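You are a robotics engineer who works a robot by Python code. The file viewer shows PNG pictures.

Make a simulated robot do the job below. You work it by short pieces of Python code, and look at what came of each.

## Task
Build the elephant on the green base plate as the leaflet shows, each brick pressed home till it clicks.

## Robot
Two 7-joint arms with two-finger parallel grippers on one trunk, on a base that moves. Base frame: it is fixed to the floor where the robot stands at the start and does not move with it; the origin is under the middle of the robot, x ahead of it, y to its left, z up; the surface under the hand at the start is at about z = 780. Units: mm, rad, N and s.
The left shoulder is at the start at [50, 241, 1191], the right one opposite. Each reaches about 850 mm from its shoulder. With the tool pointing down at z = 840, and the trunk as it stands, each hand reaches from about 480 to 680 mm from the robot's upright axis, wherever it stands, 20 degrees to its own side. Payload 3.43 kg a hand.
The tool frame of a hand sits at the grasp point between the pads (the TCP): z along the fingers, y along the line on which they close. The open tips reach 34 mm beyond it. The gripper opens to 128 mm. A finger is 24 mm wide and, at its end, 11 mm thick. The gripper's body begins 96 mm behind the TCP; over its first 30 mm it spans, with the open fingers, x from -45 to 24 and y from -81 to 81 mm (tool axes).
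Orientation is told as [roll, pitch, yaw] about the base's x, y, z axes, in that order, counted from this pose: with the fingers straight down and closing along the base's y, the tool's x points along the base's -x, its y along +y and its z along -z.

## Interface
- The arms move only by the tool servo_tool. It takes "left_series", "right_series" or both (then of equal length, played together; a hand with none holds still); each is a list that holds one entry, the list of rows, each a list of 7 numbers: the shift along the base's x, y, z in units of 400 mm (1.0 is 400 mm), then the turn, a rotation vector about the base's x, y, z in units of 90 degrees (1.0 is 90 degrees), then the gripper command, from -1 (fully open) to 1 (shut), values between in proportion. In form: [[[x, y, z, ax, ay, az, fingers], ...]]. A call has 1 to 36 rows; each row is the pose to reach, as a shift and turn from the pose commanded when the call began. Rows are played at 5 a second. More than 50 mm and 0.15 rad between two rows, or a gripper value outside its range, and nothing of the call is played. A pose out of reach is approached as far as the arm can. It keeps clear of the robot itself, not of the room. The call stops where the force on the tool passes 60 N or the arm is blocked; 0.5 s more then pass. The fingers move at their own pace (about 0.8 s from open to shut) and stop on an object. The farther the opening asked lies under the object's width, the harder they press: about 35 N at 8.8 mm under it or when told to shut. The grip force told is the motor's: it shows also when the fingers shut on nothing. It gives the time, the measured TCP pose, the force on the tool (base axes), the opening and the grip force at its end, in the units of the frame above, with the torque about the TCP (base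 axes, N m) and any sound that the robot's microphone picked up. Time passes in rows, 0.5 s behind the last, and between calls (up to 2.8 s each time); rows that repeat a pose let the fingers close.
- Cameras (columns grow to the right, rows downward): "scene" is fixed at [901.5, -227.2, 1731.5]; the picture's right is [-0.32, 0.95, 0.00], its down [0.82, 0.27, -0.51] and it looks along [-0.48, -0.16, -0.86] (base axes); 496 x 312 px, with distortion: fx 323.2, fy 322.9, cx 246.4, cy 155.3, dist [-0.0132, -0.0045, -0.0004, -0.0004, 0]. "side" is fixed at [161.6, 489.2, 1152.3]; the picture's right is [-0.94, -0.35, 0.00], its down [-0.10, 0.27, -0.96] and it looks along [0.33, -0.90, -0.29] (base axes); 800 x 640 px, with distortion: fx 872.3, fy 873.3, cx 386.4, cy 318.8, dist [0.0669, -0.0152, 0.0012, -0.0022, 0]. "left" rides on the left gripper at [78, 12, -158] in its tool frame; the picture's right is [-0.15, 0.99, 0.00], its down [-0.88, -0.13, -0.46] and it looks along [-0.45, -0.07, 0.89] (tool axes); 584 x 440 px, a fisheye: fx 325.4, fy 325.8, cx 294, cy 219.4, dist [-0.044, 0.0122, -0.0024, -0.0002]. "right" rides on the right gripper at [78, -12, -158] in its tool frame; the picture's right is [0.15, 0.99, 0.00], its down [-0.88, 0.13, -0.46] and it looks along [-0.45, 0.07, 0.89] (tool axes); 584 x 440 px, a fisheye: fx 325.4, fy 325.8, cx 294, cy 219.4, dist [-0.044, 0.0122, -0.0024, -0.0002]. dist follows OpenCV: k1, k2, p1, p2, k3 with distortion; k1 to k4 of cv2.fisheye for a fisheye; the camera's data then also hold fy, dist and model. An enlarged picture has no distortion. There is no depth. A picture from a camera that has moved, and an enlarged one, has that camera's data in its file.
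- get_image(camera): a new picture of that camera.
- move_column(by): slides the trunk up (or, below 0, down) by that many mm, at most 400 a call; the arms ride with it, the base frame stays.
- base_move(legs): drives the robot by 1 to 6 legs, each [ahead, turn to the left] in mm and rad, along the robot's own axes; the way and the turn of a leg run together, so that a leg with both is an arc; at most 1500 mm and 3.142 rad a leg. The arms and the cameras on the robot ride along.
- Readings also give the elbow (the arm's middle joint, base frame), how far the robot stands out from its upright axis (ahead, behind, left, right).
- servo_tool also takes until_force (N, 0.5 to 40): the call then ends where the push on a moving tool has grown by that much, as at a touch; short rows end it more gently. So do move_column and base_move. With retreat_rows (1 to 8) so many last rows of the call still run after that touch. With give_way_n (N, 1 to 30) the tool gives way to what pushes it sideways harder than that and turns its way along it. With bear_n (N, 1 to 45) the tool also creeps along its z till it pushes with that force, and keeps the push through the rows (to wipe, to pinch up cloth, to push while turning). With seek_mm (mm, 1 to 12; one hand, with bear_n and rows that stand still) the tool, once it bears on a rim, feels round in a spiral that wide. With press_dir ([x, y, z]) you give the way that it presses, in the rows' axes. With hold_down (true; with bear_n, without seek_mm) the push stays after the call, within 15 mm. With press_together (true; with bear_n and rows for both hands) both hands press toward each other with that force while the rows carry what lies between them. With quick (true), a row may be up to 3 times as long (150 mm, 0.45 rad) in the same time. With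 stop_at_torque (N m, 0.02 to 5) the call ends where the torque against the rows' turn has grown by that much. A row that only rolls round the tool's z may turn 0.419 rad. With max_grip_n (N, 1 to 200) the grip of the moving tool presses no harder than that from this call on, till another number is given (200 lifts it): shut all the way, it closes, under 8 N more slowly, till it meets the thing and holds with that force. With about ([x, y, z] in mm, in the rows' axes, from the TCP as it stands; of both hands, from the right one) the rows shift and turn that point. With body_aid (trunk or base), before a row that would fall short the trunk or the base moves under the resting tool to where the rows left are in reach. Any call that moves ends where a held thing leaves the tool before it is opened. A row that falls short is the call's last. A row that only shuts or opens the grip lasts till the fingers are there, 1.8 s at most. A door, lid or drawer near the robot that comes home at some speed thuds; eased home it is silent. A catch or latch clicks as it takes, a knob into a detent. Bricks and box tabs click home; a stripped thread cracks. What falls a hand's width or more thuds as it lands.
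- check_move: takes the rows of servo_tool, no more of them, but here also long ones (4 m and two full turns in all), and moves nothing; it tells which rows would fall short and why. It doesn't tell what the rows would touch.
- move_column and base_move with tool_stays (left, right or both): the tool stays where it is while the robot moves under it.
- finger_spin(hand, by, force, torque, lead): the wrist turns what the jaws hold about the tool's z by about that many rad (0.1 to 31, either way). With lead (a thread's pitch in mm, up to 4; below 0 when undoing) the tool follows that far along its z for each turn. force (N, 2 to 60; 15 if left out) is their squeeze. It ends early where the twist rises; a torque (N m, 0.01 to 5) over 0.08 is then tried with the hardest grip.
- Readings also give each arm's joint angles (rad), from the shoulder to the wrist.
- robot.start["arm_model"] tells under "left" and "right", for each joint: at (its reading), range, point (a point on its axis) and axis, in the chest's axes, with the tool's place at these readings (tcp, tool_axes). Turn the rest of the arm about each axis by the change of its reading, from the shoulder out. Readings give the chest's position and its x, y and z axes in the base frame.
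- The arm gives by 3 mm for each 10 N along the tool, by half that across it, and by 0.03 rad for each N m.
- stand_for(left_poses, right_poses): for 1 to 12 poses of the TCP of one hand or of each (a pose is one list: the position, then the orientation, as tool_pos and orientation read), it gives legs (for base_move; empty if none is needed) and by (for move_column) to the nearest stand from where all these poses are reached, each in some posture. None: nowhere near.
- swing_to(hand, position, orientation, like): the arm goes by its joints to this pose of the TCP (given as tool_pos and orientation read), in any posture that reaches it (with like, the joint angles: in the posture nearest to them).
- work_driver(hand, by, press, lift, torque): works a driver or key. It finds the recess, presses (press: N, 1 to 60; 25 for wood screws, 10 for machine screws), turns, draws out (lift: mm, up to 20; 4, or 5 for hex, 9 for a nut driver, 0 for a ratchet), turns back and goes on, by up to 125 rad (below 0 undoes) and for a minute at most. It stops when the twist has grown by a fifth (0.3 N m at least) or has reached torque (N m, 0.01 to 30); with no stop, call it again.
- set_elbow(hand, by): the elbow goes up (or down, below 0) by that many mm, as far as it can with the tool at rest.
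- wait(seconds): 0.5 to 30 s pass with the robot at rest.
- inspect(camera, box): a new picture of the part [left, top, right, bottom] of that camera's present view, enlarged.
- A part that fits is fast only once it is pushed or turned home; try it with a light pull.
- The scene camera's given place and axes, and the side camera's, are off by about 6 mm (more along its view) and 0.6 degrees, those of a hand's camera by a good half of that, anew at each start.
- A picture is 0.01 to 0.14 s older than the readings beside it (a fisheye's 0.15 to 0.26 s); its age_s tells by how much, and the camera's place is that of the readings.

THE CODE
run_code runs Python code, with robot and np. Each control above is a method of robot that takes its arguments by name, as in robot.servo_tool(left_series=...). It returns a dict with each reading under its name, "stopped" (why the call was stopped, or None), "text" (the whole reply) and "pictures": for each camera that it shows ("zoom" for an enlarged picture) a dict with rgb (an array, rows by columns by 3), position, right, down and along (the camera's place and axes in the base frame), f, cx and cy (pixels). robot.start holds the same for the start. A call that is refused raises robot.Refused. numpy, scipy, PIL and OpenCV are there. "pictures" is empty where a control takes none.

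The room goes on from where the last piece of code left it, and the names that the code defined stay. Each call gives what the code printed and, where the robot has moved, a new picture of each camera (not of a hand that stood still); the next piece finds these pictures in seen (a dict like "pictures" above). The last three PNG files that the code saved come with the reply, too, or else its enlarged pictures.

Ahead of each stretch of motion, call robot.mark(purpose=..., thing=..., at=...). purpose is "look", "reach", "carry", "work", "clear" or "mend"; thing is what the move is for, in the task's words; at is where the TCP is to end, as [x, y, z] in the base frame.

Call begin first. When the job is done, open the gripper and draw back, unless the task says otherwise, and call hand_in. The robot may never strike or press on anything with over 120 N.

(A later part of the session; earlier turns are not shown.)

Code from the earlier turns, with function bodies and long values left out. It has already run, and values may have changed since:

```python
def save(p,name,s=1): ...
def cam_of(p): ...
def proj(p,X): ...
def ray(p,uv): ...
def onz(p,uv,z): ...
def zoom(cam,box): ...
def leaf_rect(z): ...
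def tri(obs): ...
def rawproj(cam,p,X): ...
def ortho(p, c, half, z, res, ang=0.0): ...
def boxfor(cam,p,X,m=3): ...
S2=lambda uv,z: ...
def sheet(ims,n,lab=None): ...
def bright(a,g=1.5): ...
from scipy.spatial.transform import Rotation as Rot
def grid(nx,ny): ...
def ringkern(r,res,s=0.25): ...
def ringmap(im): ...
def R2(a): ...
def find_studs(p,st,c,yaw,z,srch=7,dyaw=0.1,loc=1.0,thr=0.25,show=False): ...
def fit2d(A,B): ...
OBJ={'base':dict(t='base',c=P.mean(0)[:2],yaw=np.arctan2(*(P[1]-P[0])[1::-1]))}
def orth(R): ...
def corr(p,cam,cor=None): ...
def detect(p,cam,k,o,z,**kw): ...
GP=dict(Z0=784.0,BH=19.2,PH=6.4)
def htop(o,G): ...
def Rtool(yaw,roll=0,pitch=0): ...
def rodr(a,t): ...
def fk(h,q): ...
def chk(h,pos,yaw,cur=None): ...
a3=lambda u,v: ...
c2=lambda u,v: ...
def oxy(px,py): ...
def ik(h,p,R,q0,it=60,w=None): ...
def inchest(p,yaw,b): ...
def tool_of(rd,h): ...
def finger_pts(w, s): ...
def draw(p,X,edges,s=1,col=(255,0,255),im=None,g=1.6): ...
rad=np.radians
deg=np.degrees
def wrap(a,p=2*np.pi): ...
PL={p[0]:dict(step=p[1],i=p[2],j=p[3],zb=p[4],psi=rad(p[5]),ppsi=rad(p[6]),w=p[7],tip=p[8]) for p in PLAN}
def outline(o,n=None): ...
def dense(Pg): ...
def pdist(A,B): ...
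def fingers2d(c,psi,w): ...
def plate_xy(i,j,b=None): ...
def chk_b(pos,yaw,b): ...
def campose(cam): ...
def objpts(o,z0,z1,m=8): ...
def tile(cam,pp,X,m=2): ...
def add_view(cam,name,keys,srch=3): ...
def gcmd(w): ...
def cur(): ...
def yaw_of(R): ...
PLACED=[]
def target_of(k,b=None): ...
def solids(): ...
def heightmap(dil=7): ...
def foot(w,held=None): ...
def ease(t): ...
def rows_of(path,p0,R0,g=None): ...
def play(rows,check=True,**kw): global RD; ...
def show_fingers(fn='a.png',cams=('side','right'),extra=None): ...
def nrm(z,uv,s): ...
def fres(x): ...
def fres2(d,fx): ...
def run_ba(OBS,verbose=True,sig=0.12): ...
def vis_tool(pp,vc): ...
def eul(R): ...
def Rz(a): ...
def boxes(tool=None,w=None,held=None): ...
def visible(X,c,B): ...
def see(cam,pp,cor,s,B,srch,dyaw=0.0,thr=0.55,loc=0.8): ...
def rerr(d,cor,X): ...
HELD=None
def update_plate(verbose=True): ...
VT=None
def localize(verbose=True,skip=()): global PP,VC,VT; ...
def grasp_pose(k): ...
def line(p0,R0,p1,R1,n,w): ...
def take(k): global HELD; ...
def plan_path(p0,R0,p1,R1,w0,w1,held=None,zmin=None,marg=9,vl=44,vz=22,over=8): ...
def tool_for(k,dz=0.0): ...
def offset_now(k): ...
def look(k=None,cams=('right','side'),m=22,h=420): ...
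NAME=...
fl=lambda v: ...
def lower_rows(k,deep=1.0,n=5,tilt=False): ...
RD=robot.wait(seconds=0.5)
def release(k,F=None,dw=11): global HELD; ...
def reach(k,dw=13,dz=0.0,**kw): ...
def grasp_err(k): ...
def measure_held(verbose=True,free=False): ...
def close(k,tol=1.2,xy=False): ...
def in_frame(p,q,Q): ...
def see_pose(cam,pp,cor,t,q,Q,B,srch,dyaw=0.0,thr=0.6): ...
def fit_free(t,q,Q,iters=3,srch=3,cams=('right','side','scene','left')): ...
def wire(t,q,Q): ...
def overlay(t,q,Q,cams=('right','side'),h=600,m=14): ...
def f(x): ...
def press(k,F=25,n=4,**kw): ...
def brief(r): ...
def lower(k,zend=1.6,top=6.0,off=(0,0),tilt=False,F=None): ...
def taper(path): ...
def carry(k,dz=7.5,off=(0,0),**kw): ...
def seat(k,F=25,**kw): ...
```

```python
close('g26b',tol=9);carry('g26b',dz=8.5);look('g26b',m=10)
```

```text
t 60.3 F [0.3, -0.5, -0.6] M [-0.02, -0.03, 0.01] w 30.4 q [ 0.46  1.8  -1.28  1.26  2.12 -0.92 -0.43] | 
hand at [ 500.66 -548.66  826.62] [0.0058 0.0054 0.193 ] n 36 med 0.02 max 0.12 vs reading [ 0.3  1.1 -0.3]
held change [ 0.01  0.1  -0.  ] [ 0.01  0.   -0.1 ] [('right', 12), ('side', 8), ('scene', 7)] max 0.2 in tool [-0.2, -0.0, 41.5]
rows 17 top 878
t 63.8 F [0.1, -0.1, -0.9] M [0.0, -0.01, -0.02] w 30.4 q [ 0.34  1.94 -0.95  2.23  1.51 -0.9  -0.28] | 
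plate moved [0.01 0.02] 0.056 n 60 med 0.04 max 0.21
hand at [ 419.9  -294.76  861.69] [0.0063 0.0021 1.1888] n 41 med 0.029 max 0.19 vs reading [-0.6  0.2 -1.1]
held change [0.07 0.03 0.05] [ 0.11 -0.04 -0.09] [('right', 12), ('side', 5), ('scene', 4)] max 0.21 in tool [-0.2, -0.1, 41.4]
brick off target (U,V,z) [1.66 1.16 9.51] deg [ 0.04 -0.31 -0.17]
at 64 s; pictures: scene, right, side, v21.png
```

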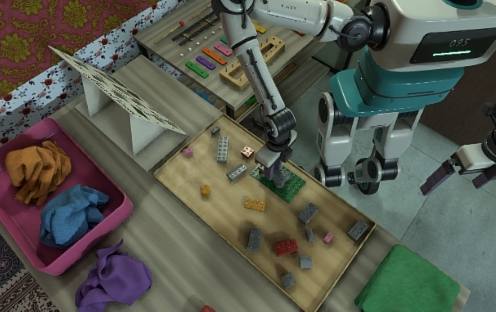

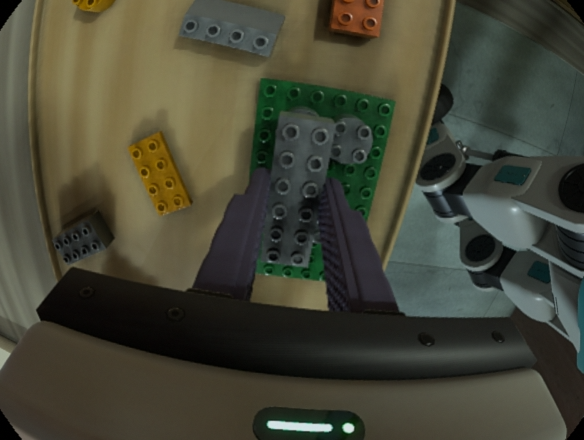

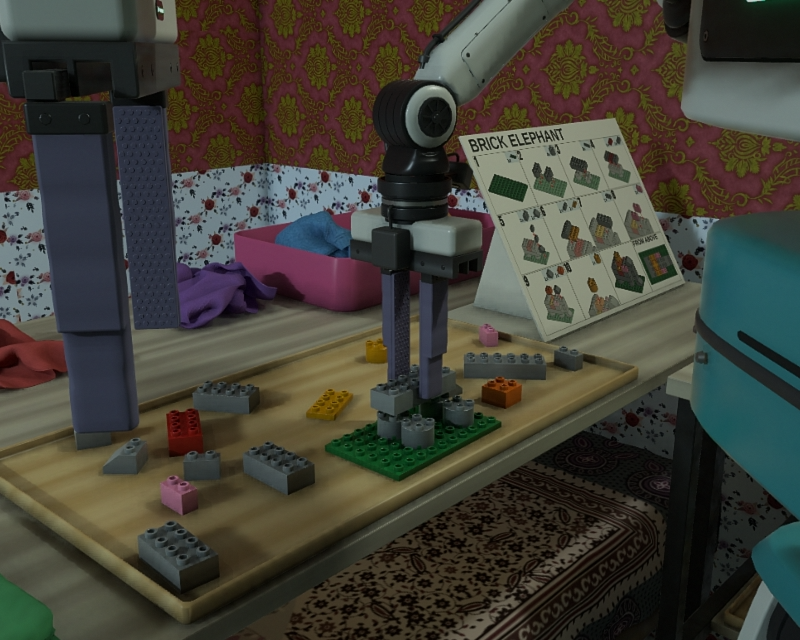

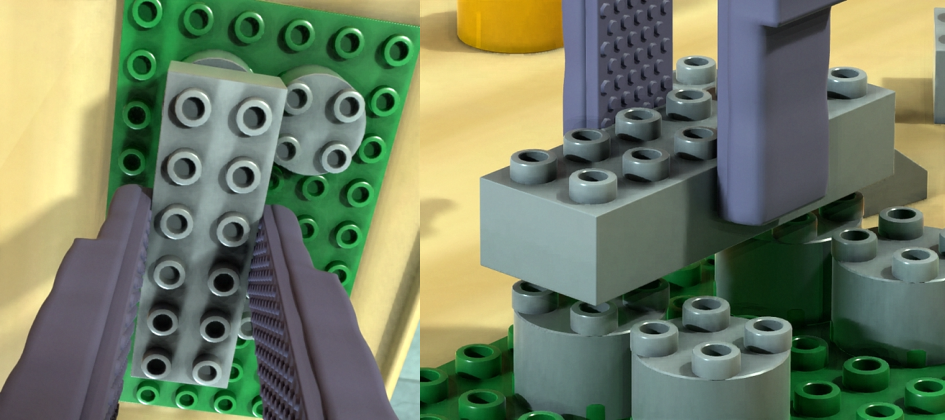

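```python
seat('g26b',F=32,zend=1.2,off=(0.3,0.25),tilt=True);look('g26b',m=10)
```

```text
t 65.0 F [-0.7, -1.1, 10.0] M [-0.04, 0.07, -0.05] w 30.4 q [ 0.32  1.92 -0.95  2.22  1.48 -0.9  -0.27] | 
plate moved [ 0.17 -0.36] 0.219 n 60 med 0.041 max 0.23
hand at [ 420.77 -296.78  855.8 ] [0.0019 0.0071 1.199 ] n 41 med 0.063 max 0.53 vs reading [0.7 0.6 0.3]
held change [ 0.07  0.21 -0.43] [ 0.12 -0.04  0.03] [('right', 12), ('side', 5), ('scene', 4)] max 0.34 in tool [-0.4, -0.1, 41.8]
asked UV [-1.14 -0.88] missed by [-0.41 -0.67]
brick off target (U,V,z) [ 0.34 -0.21  3.18] deg [-0.21 -0.15  0.23]
t 66.0 F [-3.8, -2.5, 31.3] M [0.06, 0.28, -0.01] w 30.4 q [ 0.32  1.9  -0.96  2.21  1.47 -0.9  -0.27] | heard: click
plate moved [0.03 0.04] 0.011 n 59 med 0.038 max 0.24
hand at [ 420.48 -296.43  852.24] [-0.002   0.0093  1.1964] n 41 med 0.032 max 0.29 vs reading [-0.1  1.3 -0.2]
held change [-0.01 -0.22  0.4 ] [ 0.03 -0.02 -0.03] [('right', 12), ('side', 5), ('scene', 4)] max 0.16 in tool [-0.2, -0.1, 41.4]
brick off target (U,V,z) [ 0.2  -0.04  0.02] deg [-0.44 -0.06  0.04]
click True
at 66 s; pictures: scene, right, side, v22.png
```

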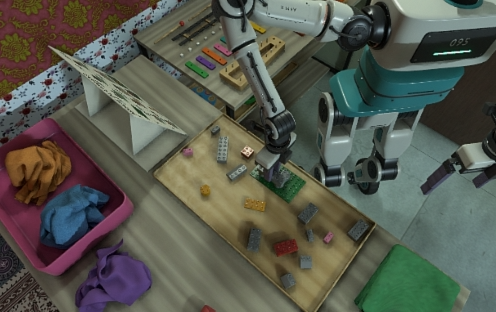

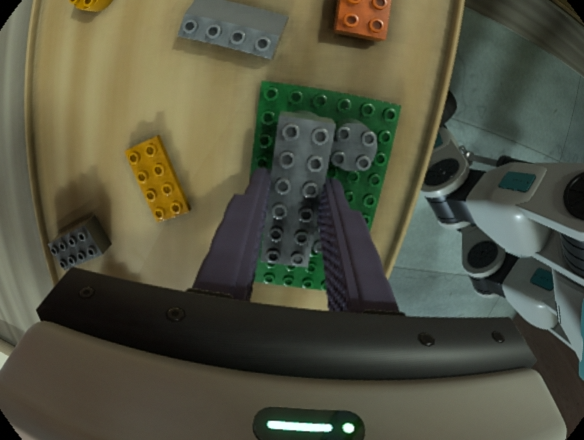

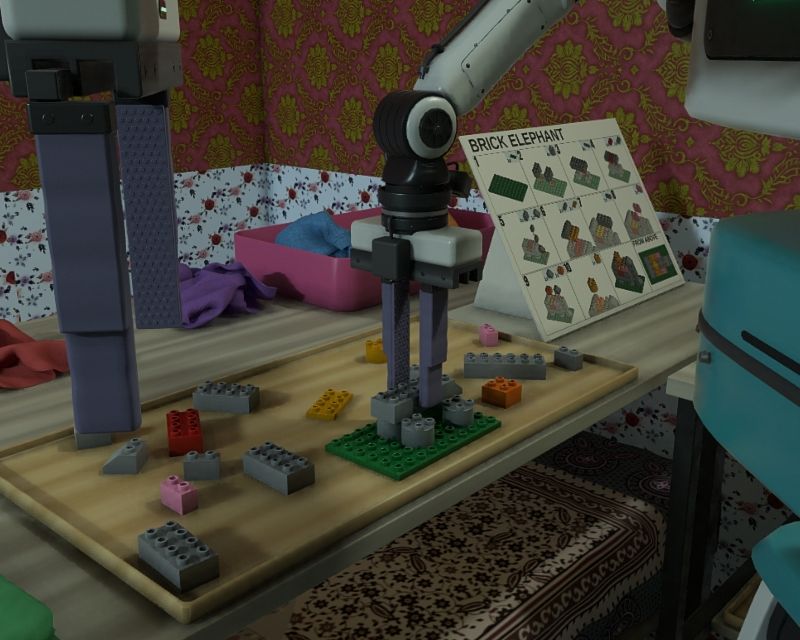

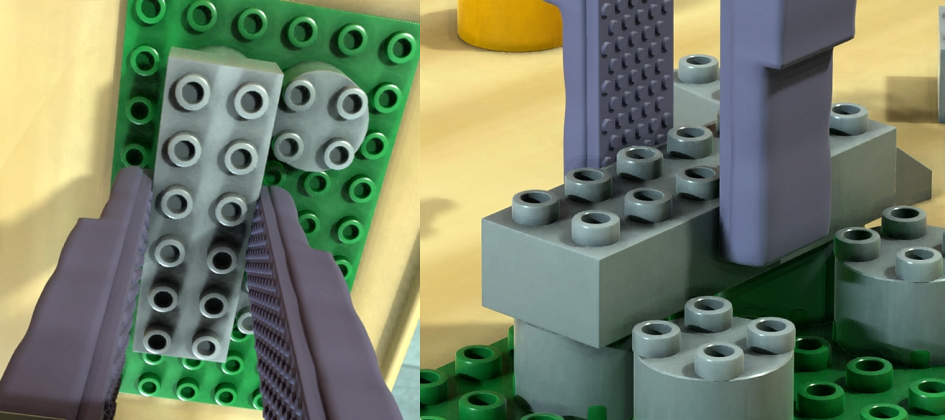

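```python
PL['g26a'].update(psi=rad(106),ppsi=rad(90),tip=5)
release('g26b');reach('g26a',over=12,marg=11);look(dict(OBJ['g26a'],z=GP['Z0']),m=16)
```

```text
t 67.2 F [-0.5, 0.7, -0.4] M [0.01, 0.01, -0.01] w 43.6 q [ 0.31  1.9  -0.96  2.22  1.46 -0.9  -0.27] | 
plate moved [0.04 0.02] 0.018 n 67 med 0.044 max 0.34
hand at [ 420.5  -296.59  849.04] [0.0041 0.0071 1.1964] n 57 med 0.043 max 0.28 vs reading [ 0.9 -0.1 -1.2]
rows 14 top 892
t 70.3 F [-0.6, -0.5, 0.0] M [-0.01, -0.03, -0.01] w 109.2 q [ 0.63  2.11 -1.64  1.91  1.84 -0.6  -1.76] | 
hand at [ 368.94 -483.18  827.18] [3.0000e-04 2.0000e-03 1.8477e+00] n 19 med 0.02 max 0.3 vs reading [-0.9  0.1  1.2]
grasp error in tool axes [ 0.48  0.36 -2.41] deg [-0.02  0.11  0.18] tips over floor 7.41
at 70 s; pictures: scene, right, side, v23.png
```

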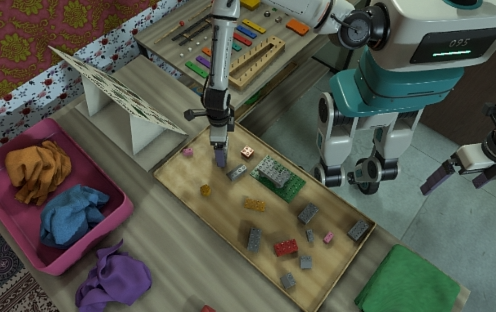

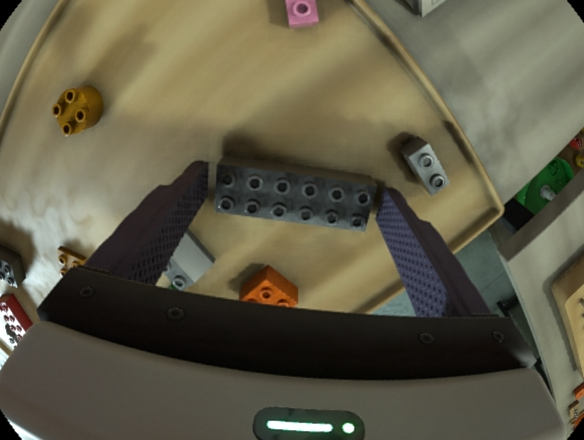

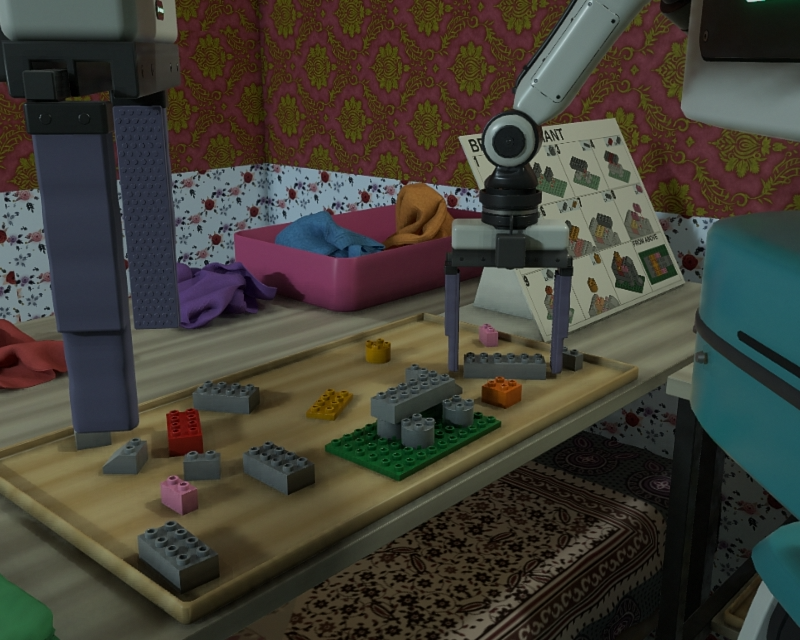

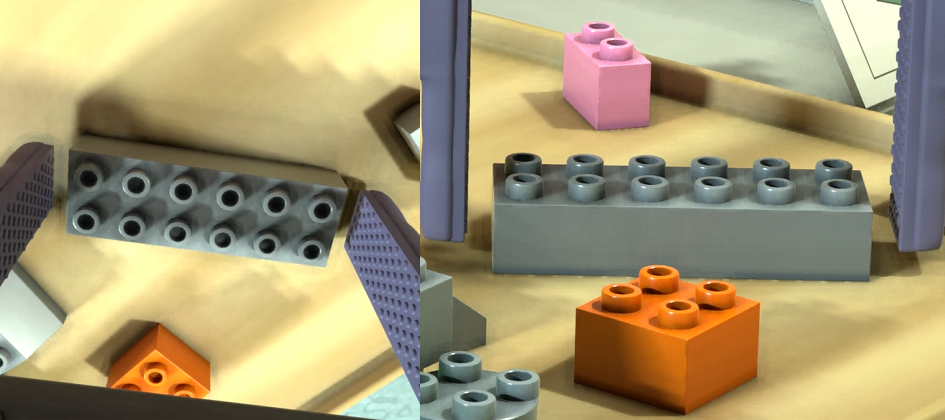

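```python
def release(k,F=None,dw=11):
    global HELD
    F=RD['right_ft_force'][2] if F is None else F
    up=max(0,F*0.375)/400;w=PL[k]['w']+dw;z0=VT[0][2]
    robot.mark(purpose='clear',thing=NAME[k],at=fl(VT[0]))
    rows=([[0,0,up*0.6,0,0,0,1.0]] if up>4/400 else [])+[[0,0,up,0,0,0,1.0],[0,0,up,0,0,0,gcmd(w)]]
    play(rows,check=False);HELD=None;PLACED.append(k);update_plate();localize();print('height change',round(VT[0][2]-z0,2))
close('g26a',tol=9);carry('g26a',dz=8.5,off=(0,4.5));look('g26a',m=14)
```

```text
t 71.5 F [0.5, 0.6, 0.1] M [0.0, 0.01, 0.02] w 94.2 q [ 0.63  2.11 -1.63  1.91  1.84 -0.6  -1.75] | 
hand at [ 368.96 -483.03  824.9 ] [1.5000e-03 2.3000e-03 1.8458e+00] n 7 med 0.023 max 0.13 vs reading [-0.7 -0.1 -1. ]
held change [-0.17  0.02  0.09] [ 0.01 -0.01 -0.09] [('right', 12), ('side', 7)] max 0.24 in tool [-0.5, -0.2, 39.6]
rows 18 top 895
t 75.2 F [0.5, 0.3, 0.0] M [-0.01, -0.02, -0.01] w 94.2 q [ 0.47  1.95 -1.1   2.36  1.38 -0.92 -1.74] | 
plate moved [0.01 0.04] -0.001 n 63 med 0.06 max 0.24
hand at [ 386.61 -284.63  860.15] [1.0000e-03 3.2000e-03 2.7639e+00] n 46 med 0.019 max 0.2 vs reading [-0.2 -0.   0.6]
held change [-0.43 -0.01 -0.46] [-0.   -0.    0.06] [('right', 12), ('side', 8), ('scene', 10)] max 0.35 in tool [-0.9, -0.0, 40.1]
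brick off target (U,V,z) [-1.21  4.83  9.28] deg [-0.04 -0.04  0.19]
at 75 s; pictures: scene, right, side, v24.png
```

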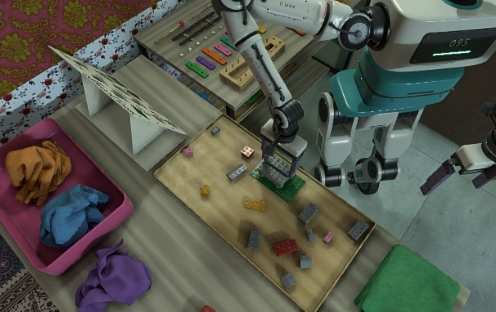

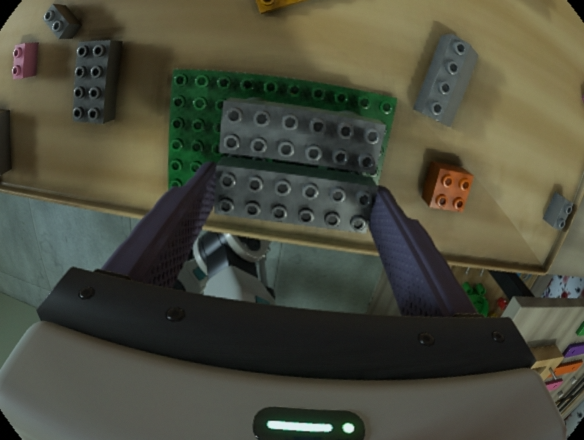

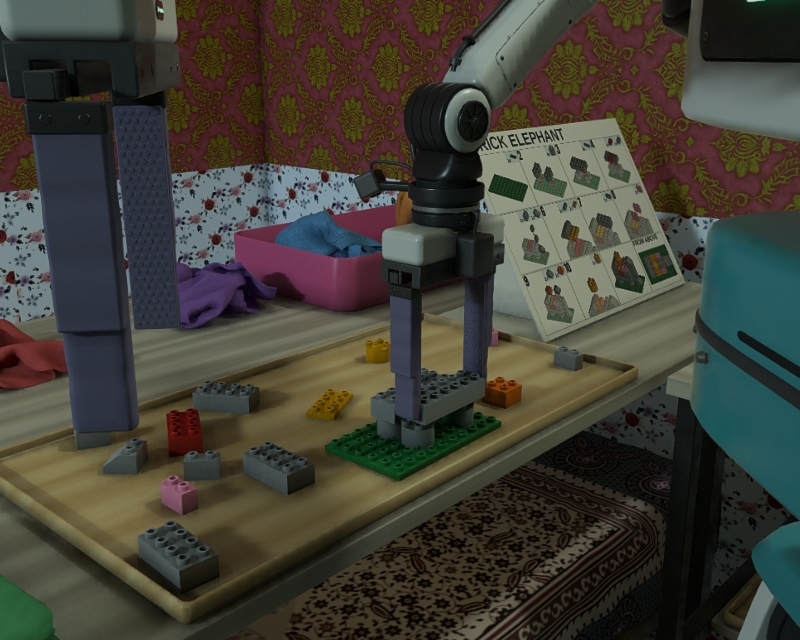

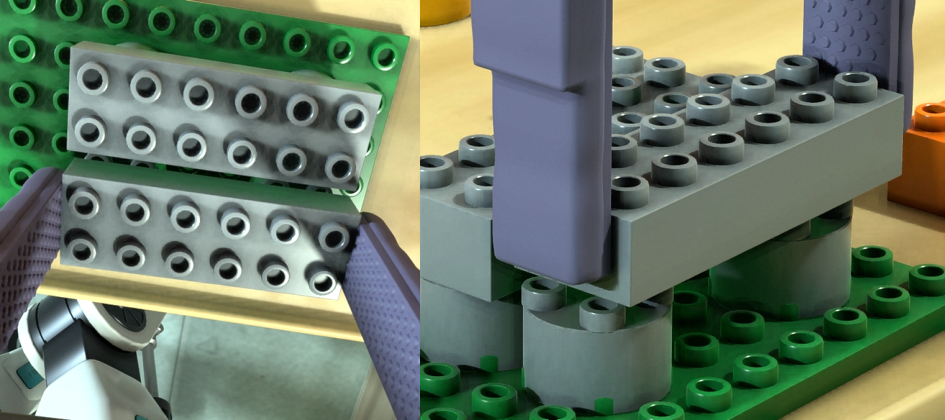

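```python
seat('g26a',F=32,zend=1.2,off=(-0.1,0.45));look('g26a',m=14)
```

```text
t 76.6 F [0.0, 0.6, 8.4] M [-0.13, 0.18, -0.02] w 94.2 q [ 0.46  1.92 -1.1   2.33  1.37 -0.92 -1.74] | 
plate moved [-0.02  0.01] -0.009 n 64 med 0.057 max 0.21
hand at [ 391.5  -284.04  854.56] [1.800e-03 3.300e-03 2.763e+00] n 46 med 0.021 max 0.15 vs reading [-0.7 -0.  -1.3]
held change [ 0.45 -0.05  0.37] [-0.07  0.06  0.09] [('right', 12), ('side', 8), ('scene', 9)] max 0.17 in tool [-0.5, -0.2, 39.7]
asked UV [ 1.11 -4.38] missed by [1.24 0.06]
brick off target (U,V,z) [1.23 0.05 4.06] deg [-0.02  0.09  0.24]
NOT ENTERED
at 77 s; pictures: scene, right, side, v25.png
```

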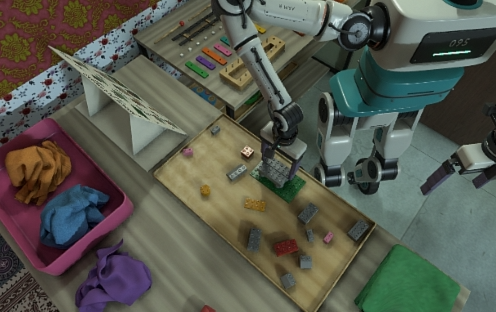

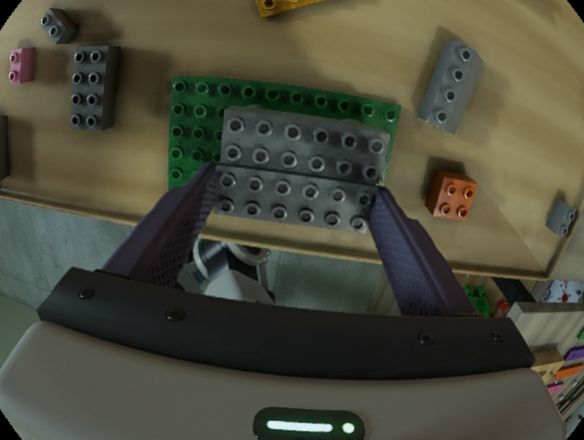

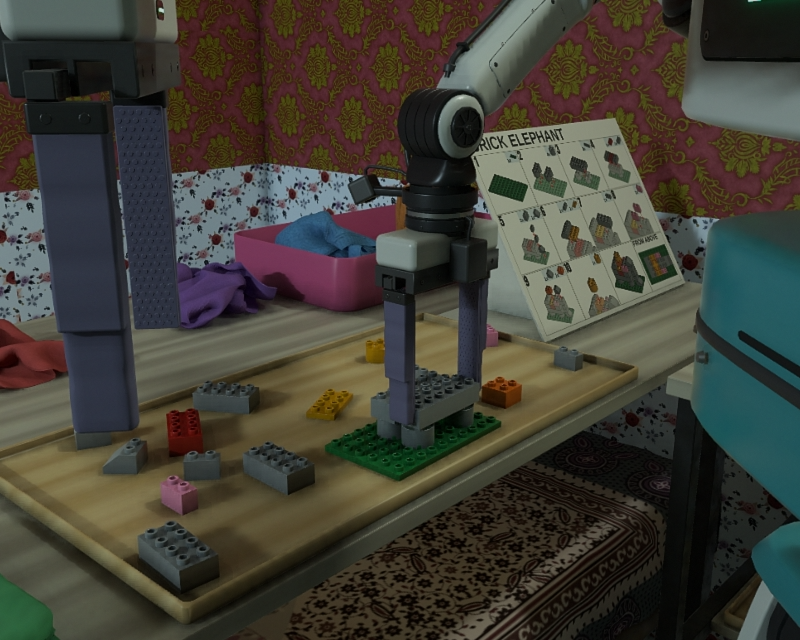

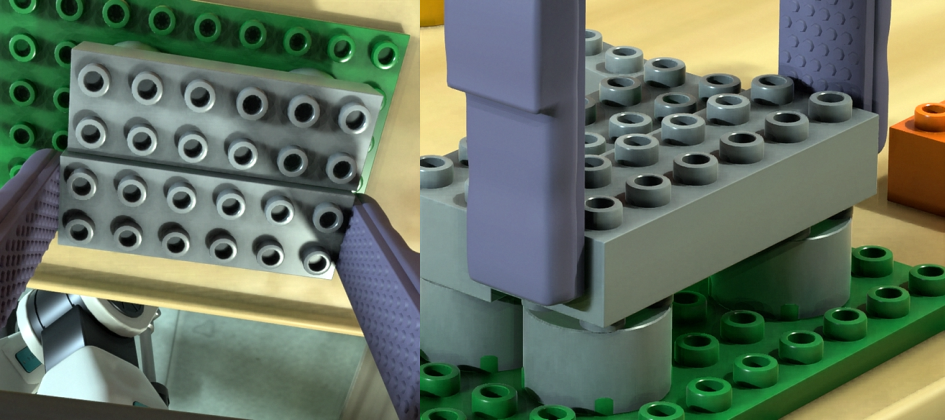

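```python
def nudge(k,duv,ease_up=2.2,down=0.0,dyaw=0.0):
    d=R2(OBJ['base']['yaw'])@np.array(duv,float)/400;a=dyaw/(np.pi/2)
    rows=[[float(v) for v in(d[0]*s,d[1]*s,z/400,0,0,a*s,1.0)] for s,z in((0.4,ease_up),(1,ease_up),(1,(ease_up-down)/2),(1,-down))]
    play(rows,check=False);update_plate();localize();measure_held();return offset_now(k)
d,a=nudge('g26a',(-1.1,0),dyaw=rad(-0.15))
if d[2]<4.0 and np.abs(d[:2]).max()<0.7: print(press('g26a',32))
look('g26a',m=14)
```

```text
t 77.5 F [1.2, 0.0, 7.6] M [-0.08, 0.08, 0.03] w 94.2 q [ 0.46  1.92 -1.1   2.34  1.36 -0.92 -1.73] | 
plate moved [-0. -0.] 0.0 n 64 med 0.055 max 0.19
hand at [ 391.19 -284.15  854.57] [1.9000e-03 3.7000e-03 2.7639e+00] n 46 med 0.022 max 0.11 vs reading [-0.5 -0.1 -1.3]
held change [-0.1  -0.03 -0.01] [-0.02  0.04 -0.02] [('right', 12), ('side', 8), ('scene', 9)] max 0.25 in tool [-0.5, -0.1, 39.7]
brick off target (U,V,z) [0.95 0.35 4.05] deg [-0.01  0.13  0.26]
at 78 s; pictures: scene, side, v26.png
```

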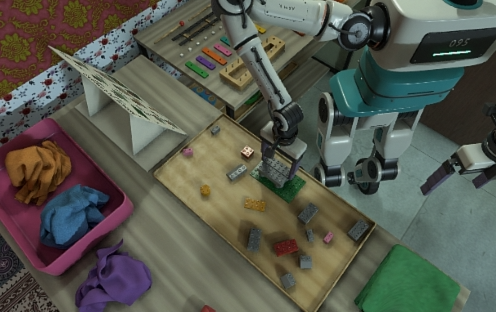

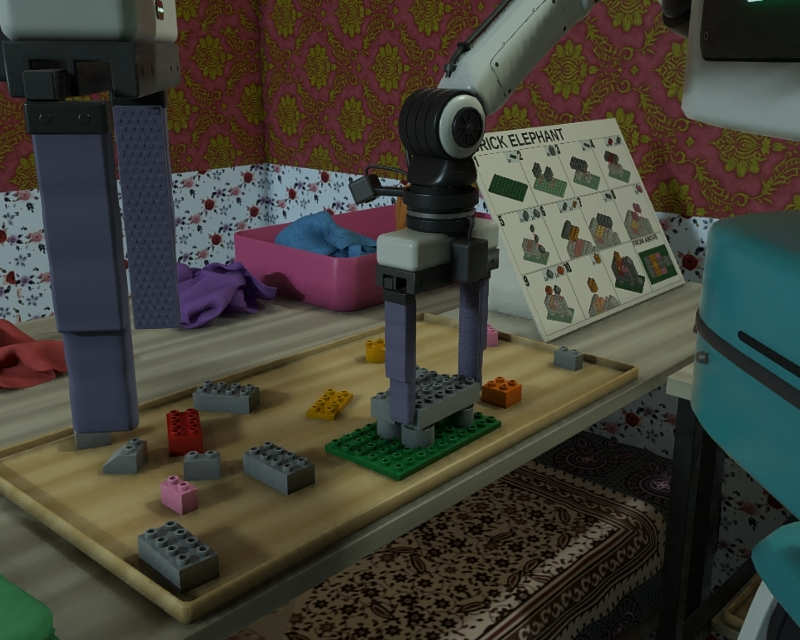

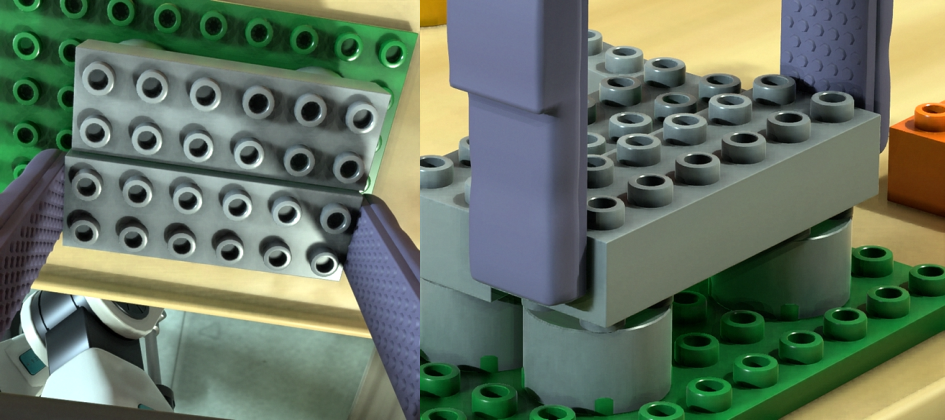

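```python
d,a=nudge('g26a',(-0.9,-0.2),ease_up=3.4)
if d[2]<3.8 and np.abs(d[:2]).max()<0.7: print(press('g26a',32))
look('g26a',m=14)
```

```text
t 78.5 F [-0.9, 0.8, 7.3] M [0.02, 0.06, -0.07] w 94.2 q [ 0.46  1.92 -1.1   2.33  1.37 -0.91 -1.74] | 
plate moved [-0.64 -0.11] 0.171 n 64 med 0.058 max 0.23
hand at [ 390.41 -285.49  854.14] [1.1000e-03 2.0000e-03 2.7637e+00] n 46 med 0.024 max 0.09 vs reading [-0.4  0.  -1.4]
held change [-0.06  0.01 -0.23] [-0.01  0.05  0.  ] [('right', 12), ('side', 8), ('scene', 10)] max 0.16 in tool [-0.6, -0.1, 40.0]
brick off target (U,V,z) [-0.18  0.21  3.39] deg [0.12 0.11 0.08]
t 79.5 F [-3.2, -1.4, 30.7] M [0.23, 0.22, 0.0] w 94.2 q [ 0.45  1.91 -1.11  2.32  1.36 -0.91 -1.74] | heard: click
plate moved [0.02 0.01] 0.001 n 64 med 0.05 max 0.22
hand at [ 390.38 -285.49  850.38] [5.0000e-04 3.3000e-03 2.7637e+00] n 46 med 0.022 max 0.13 vs reading [-0.4  0.3 -0.7]
held change [ 0.1  -0.04  0.25] [-0.01  0.05  0.01] [('right', 12), ('side', 9), ('scene', 10)] max 0.19 in tool [-0.5, -0.1, 39.7]
brick off target (U,V,z) [-0.18  0.09 -0.11] deg [0.09 0.11 0.09]
True
at 80 s; pictures: scene, right, side, v27.png
```

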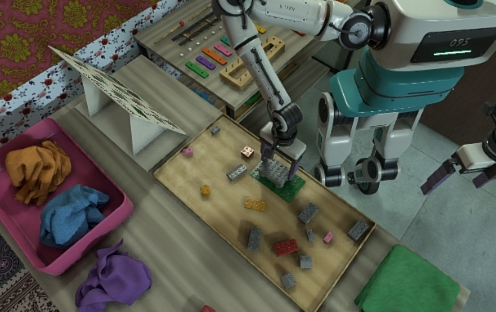

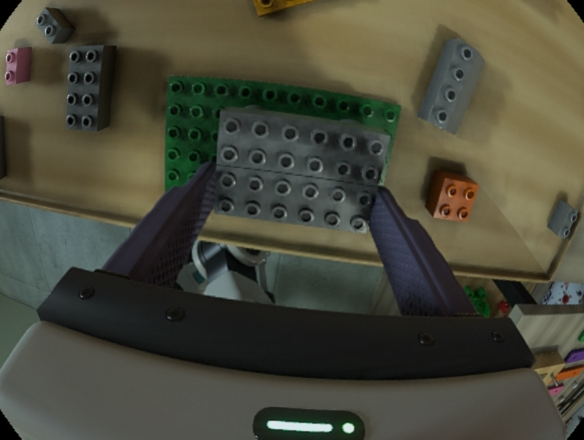

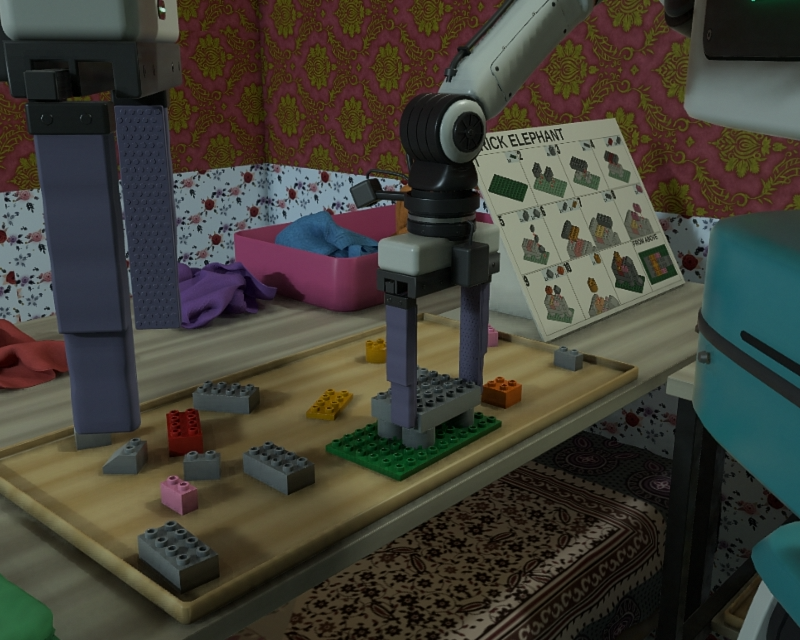

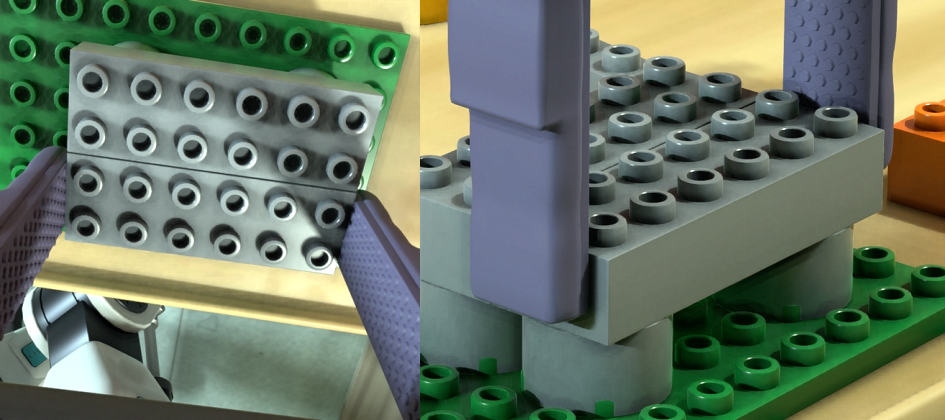

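```python
CMD=None;ELOG=[]
def play(rows,check=True,**kw):
    global RD,CMD
    if check:
        t=robot.check_move(right_series=[rows])['text']
        if not t.startswith('every'): raise Exception(t)
    RD=robot.servo_tool(right_series=[rows],**kw);brief(RD)
    if CMD is not None: CMD=(CMD[0]+np.array(rows[-1][:3])*400,Rot.from_rotvec(np.array(rows[-1][3:6])*np.pi/2).as_matrix()@CMD[1])
    return RD
_loc=localize
def localize(**kw):
    r=_loc(**kw)
    if CMD is not None:
        Rp=Rz(OBJ['base']['yaw']);tipv=VT[0]+VT[1]@[0,0,40];tipc=CMD[0]+CMD[1]@[0,0,40]
        e=np.r_[Rp.T@(tipv-tipc),deg(Rp.T@Rot.from_matrix(VT[1]@CMD[1].T).as_rotvec())];ELOG.append(e);print('   seen - commanded (UVz, deg)',e.round(2))
    return r
release('g26a');CMD=(VT[0].copy(),VT[1].copy());PL['g24b']['tip']=5
reach('g24b',over=12,marg=11);look(dict(OBJ['g24b'],z=GP['Z0']),m=16)
```

```text
t 80.6 F [-0.4, 0.5, -0.7] M [0.0, -0.03, -0.01] w 107.2 q [ 0.45  1.92 -1.11  2.33  1.36 -0.9  -1.74] | 
plate moved [ 0.29 -0.78] -0.016 n 84 med 0.051 max 0.21
hand at [ 390.86 -286.7   850.58] [6.0000e-04 2.2000e-03 2.7629e+00] n 57 med 0.029 max 0.19 vs reading [-0.4  0.6 -1.6]
height change 0.2
rows 24 top 892
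t 85.7 F [-0.1, 0.0, 0.0] M [0.01, -0.01, -0.02] w 77.1 q [ 0.56  1.18 -0.81  1.94  1.19 -1.5  -0.05] | 
hand at [ 502.87 -155.    826.13] [-5.0000e-04  7.0000e-04  1.1406e+00] n 33 med 0.019 max 0.09 vs reading [1.  0.7 0.7]
   seen - commanded (UVz, deg) [ 0.77 -0.64  1.36 -0.03  0.04 -0.25]
grasp error in tool axes [-0.83 -0.58 -1.36] deg [0.03 0.04 0.25] tips over floor 6.36
at 86 s; pictures: scene, right, side, v28.png
```

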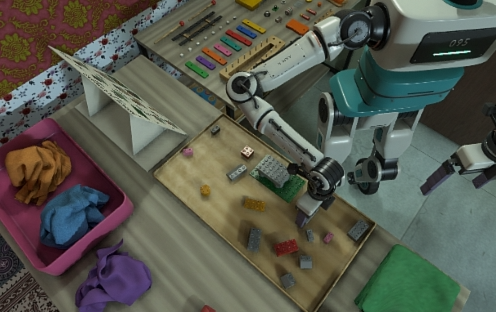

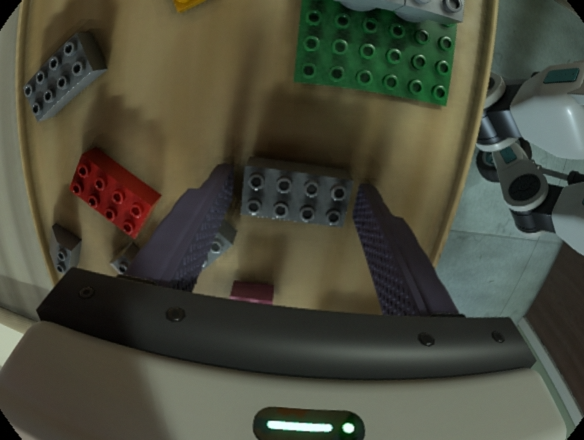

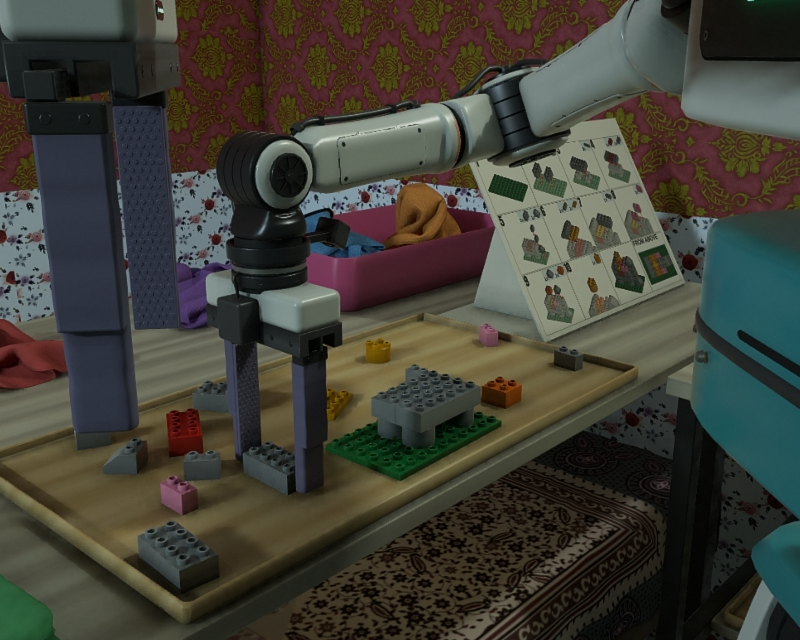

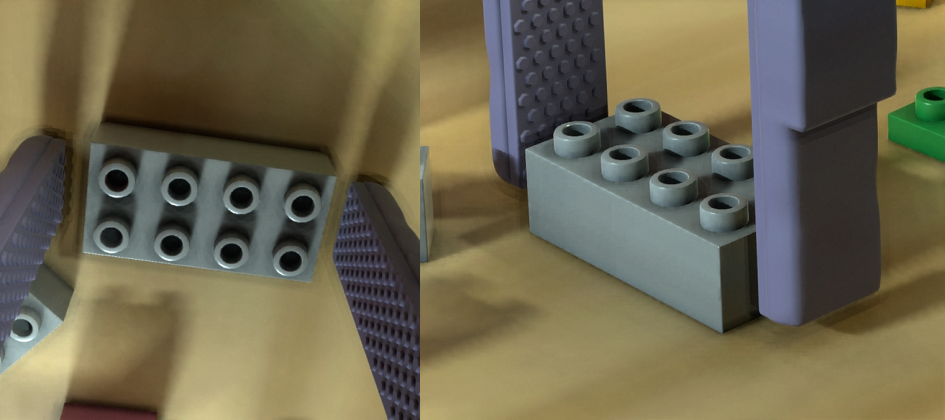

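```python
def carry(k,dz=8.5,off=(0,0),**kw):
    p0,R0=CMD;p1,R1=tool_for(k,dz);p1=p1+np.r_[R2(OBJ['base']['yaw'])@off,0]
    kw.setdefault('marg',11);kw.setdefault('over',10)
    path=taper(plan_path(p0,R0,p1,R1,PL[k]['w'],PL[k]['w'],HELD,**kw))
    robot.mark(purpose='carry',thing=NAME[k],at=fl(tool_for(k)[0]))
    print('rows',len(path),'top',round(max(q[0][2] for q in path)))
    play(rows_of(path,p0,R0,1.0));update_plate();localize();measure_held();return offset_now(k)
close('g24b',tol=9);carry('g24b');look('g24b',m=14)
```

```text
t 87.0 F [-0.6, 0.8, 0.5] M [0.01, 0.01, -0.02] w 62.4 q [ 0.56  1.18 -0.81  1.94  1.19 -1.5  -0.05] | 
hand at [ 502.32 -154.98  823.98] [7.0000e-04 1.0000e-04 1.1411e+00] n 33 med 0.012 max 0.1 vs reading [ 0.4  0.8 -1.3]
   seen - commanded (UVz, deg) [ 0.62 -0.08 -0.79  0.04  0.   -0.22]
held change [ 0.14  0.06 -0.  ] [ 0.01 -0.   -0.08] [('right', 8), ('side', 5)] max 0.08 in tool [0.5, -0.1, 38.8]
rows 13 top 894
t 89.7 F [0.2, -0.8, 0.5] M [-0.01, 0.0, 0.0] w 62.4 q [ 0.47  2.07 -1.13  2.3   1.54 -0.84 -0.38] | 
plate moved [ 0.02 -0.02] 0.011 n 81 med 0.048 max 0.41
hand at [ 395.27 -320.2   877.49] [ 1.0000e-03 -2.4000e-03  1.1877e+00] n 48 med 0.038 max 0.26 vs reading [ 0.6  1.1 -0.1]
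   seen - commanded (UVz, deg) [ 1.44 -0.97  0.21  0.02 -0.16 -0.37]
held change [ 0.03  0.15 -0.72] [ 0.02  0.   -0.02] [('right', 8), ('side', 6)] max 0.68 in tool [0.4, -0.0, 39.5]
brick off target (U,V,z) [ 1.6  -0.91  7.99] deg [ 0.03 -0.18 -0.41]
at 90 s; pictures: scene, right, side, v29.png
```

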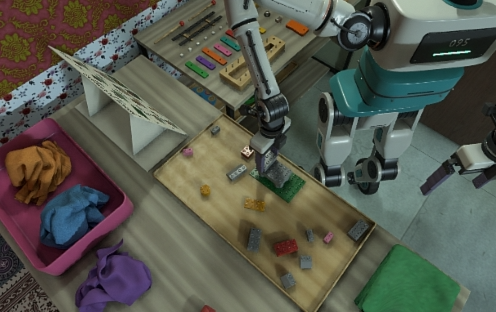

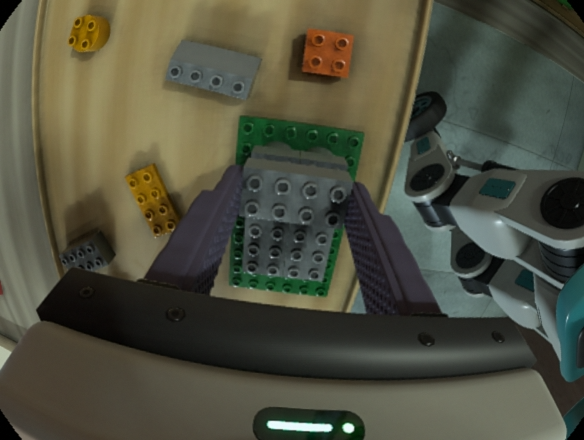

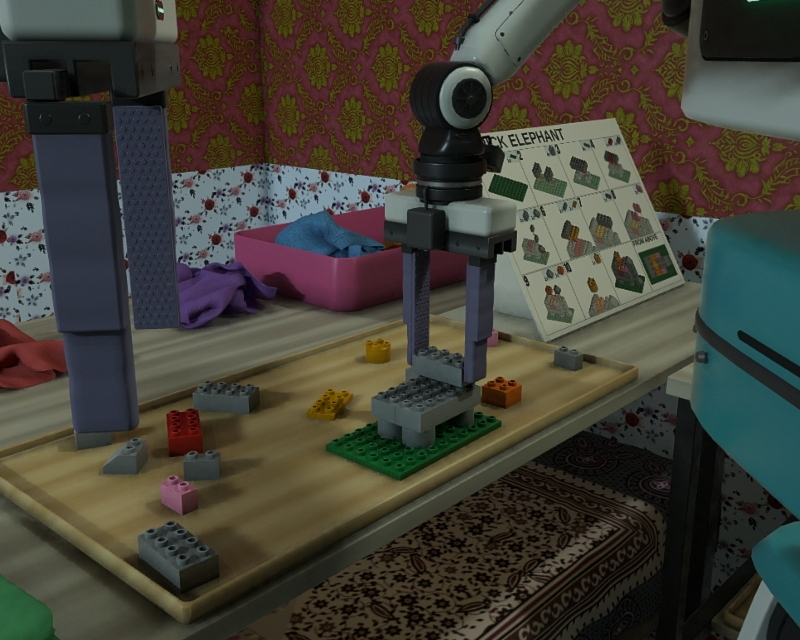

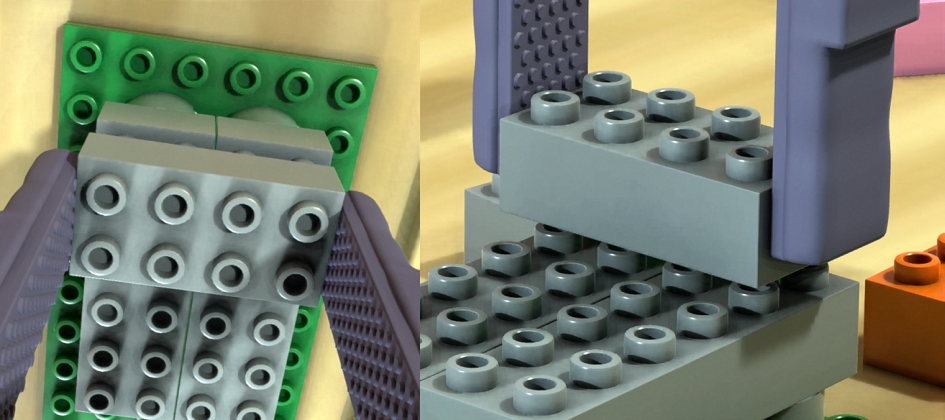

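```python
RD=robot.wait(seconds=0.5);brief(RD);localize();measure_held();offset_now('g24b');look('g24b',m=14,h=200)
```

```text
t 90.2 F [-1.0, 0.5, -0.4] M [0.02, 0.01, 0.0] w 62.4 q [ 0.47  2.07 -1.13  2.3   1.54 -0.84 -0.38] | 
hand at [ 394.32 -320.57  876.84] [ 1.1000e-03 -1.9000e-03  1.1879e+00] n 48 med 0.038 max 0.26 vs reading [-0.2  0.7 -0.9]
   seen - commanded (UVz, deg) [ 0.72 -0.22 -0.44  0.03 -0.12 -0.36]
held change [-0.11 -0.18  0.59] [ 0.01 -0.01 -0.02] [('right', 8), ('side', 6)] max 0.1 in tool [0.6, 0.0, 38.9]
brick off target (U,V,z) [ 0.67 -0.11  7.93] deg [ 0.03 -0.16 -0.42]
at 90 s; pictures: scene, side, v30.png
```

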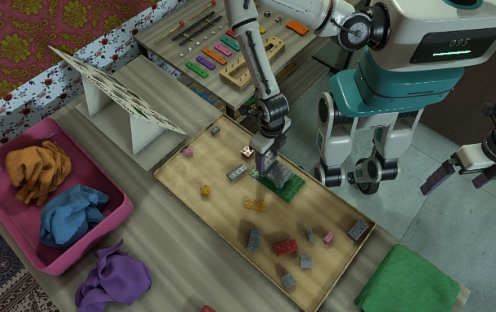

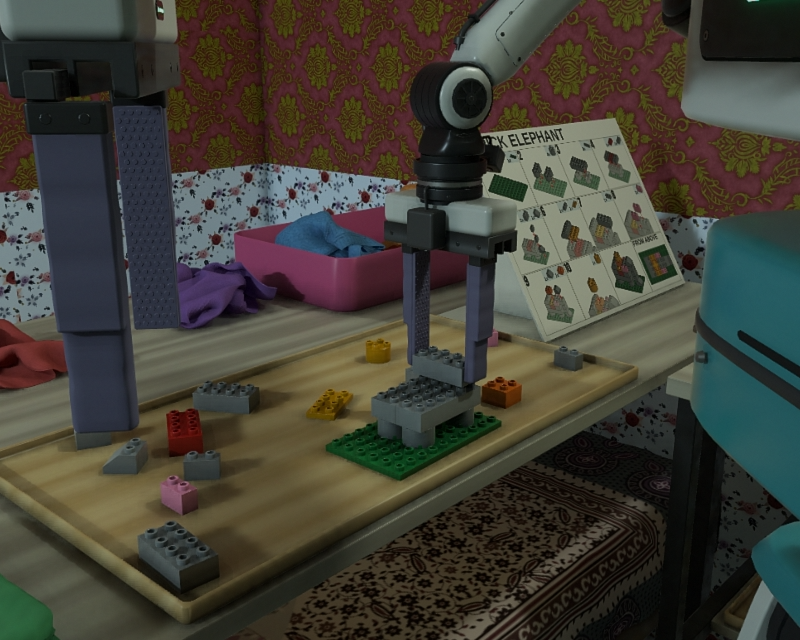

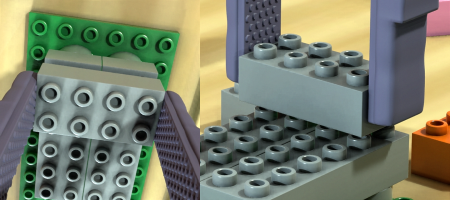

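```python
def settle():
    global RD
    RD=robot.wait(seconds=0.5)
def carry(k,dz=8.5,off=(0,0),**kw):
    p0,R0=CMD;p1,R1=tool_for(k,dz);p1=p1+np.r_[R2(OBJ['base']['yaw'])@off,0]
    kw.setdefault('marg',11);kw.setdefault('over',10)
    path=taper(plan_path(p0,R0,p1,R1,PL[k]['w'],PL[k]['w'],HELD,**kw))
    robot.mark(purpose='carry',thing=NAME[k],at=fl(tool_for(k)[0]))
    print('rows',len(path),'top',round(max(q[0][2] for q in path)))
    play(rows_of(path,p0,R0,1.0));settle();update_plate();localize();measure_held();return offset_now(k)
def seat(k,F=25,**kw):
    kw.setdefault('zend',1.2);d,a=lower(k,**kw)
    if d[2]>3.95 or np.abs(d[:2]).max()>0.65: print('NOT ENTERED');return False
    ok=press(k,F);print('click',ok);return ok
seat('g24b',F=32,off=(0.1,0));look('g24b',m=14)
```

```text
t 91.2 F [0.5, -0.1, 5.9] M [-0.03, -0.03, -0.04] w 62.4 q [ 0.47  2.06 -1.14  2.3   1.52 -0.83 -0.37] | 
plate moved [-0.18  0.31] -0.074 n 81 med 0.049 max 0.44
hand at [ 393.63 -320.84  872.8 ] [ 4.0000e-04 -1.4000e-03  1.1964e+00] n 48 med 0.036 max 0.23 vs reading [ 0.6  0.3 -1.3]
   seen - commanded (UVz, deg) [ 0.78  0.18  2.25 -0.01 -0.1  -0.29]
held change [ 0.06  0.08 -0.29] [ 0.02 -0.01 -0.01] [('right', 8), ('side', 6)] max 0.12 in tool [0.5, -0.0, 39.2]
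asked UV [-0.57  0.12] missed by [0.07 0.43]
brick off target (U,V,z) [0.03 0.03 3.6 ] deg [-0.02 -0.15  0.13]
t 92.2 F [-0.9, -1.9, 30.5] M [0.07, 0.22, 0.01] w 62.4 q [ 0.46  2.05 -1.14  2.29  1.51 -0.82 -0.37] | heard: click
plate moved [-0.01  0.05] -0.012 n 81 med 0.048 max 0.32
hand at [ 393.61 -320.8   868.99] [-6.0000e-04 -4.0000e-04  1.1953e+00] n 48 med 0.046 max 0.31 vs reading [-0.4  1.1 -1. ]
   seen - commanded (UVz, deg) [ 0.76  0.18 -1.56 -0.07 -0.04 -0.35]
held change [ 0.03 -0.07  0.11] [ 0.   -0.01  0.01] [('right', 8), ('side', 6)] max 0.08 in tool [0.5, -0.1, 39.1]
brick off target (U,V,z) [-0.08 -0.06 -0.11] deg [-0.09 -0.1   0.09]
click True
at 92 s; pictures: scene, right, side, v31.png
```

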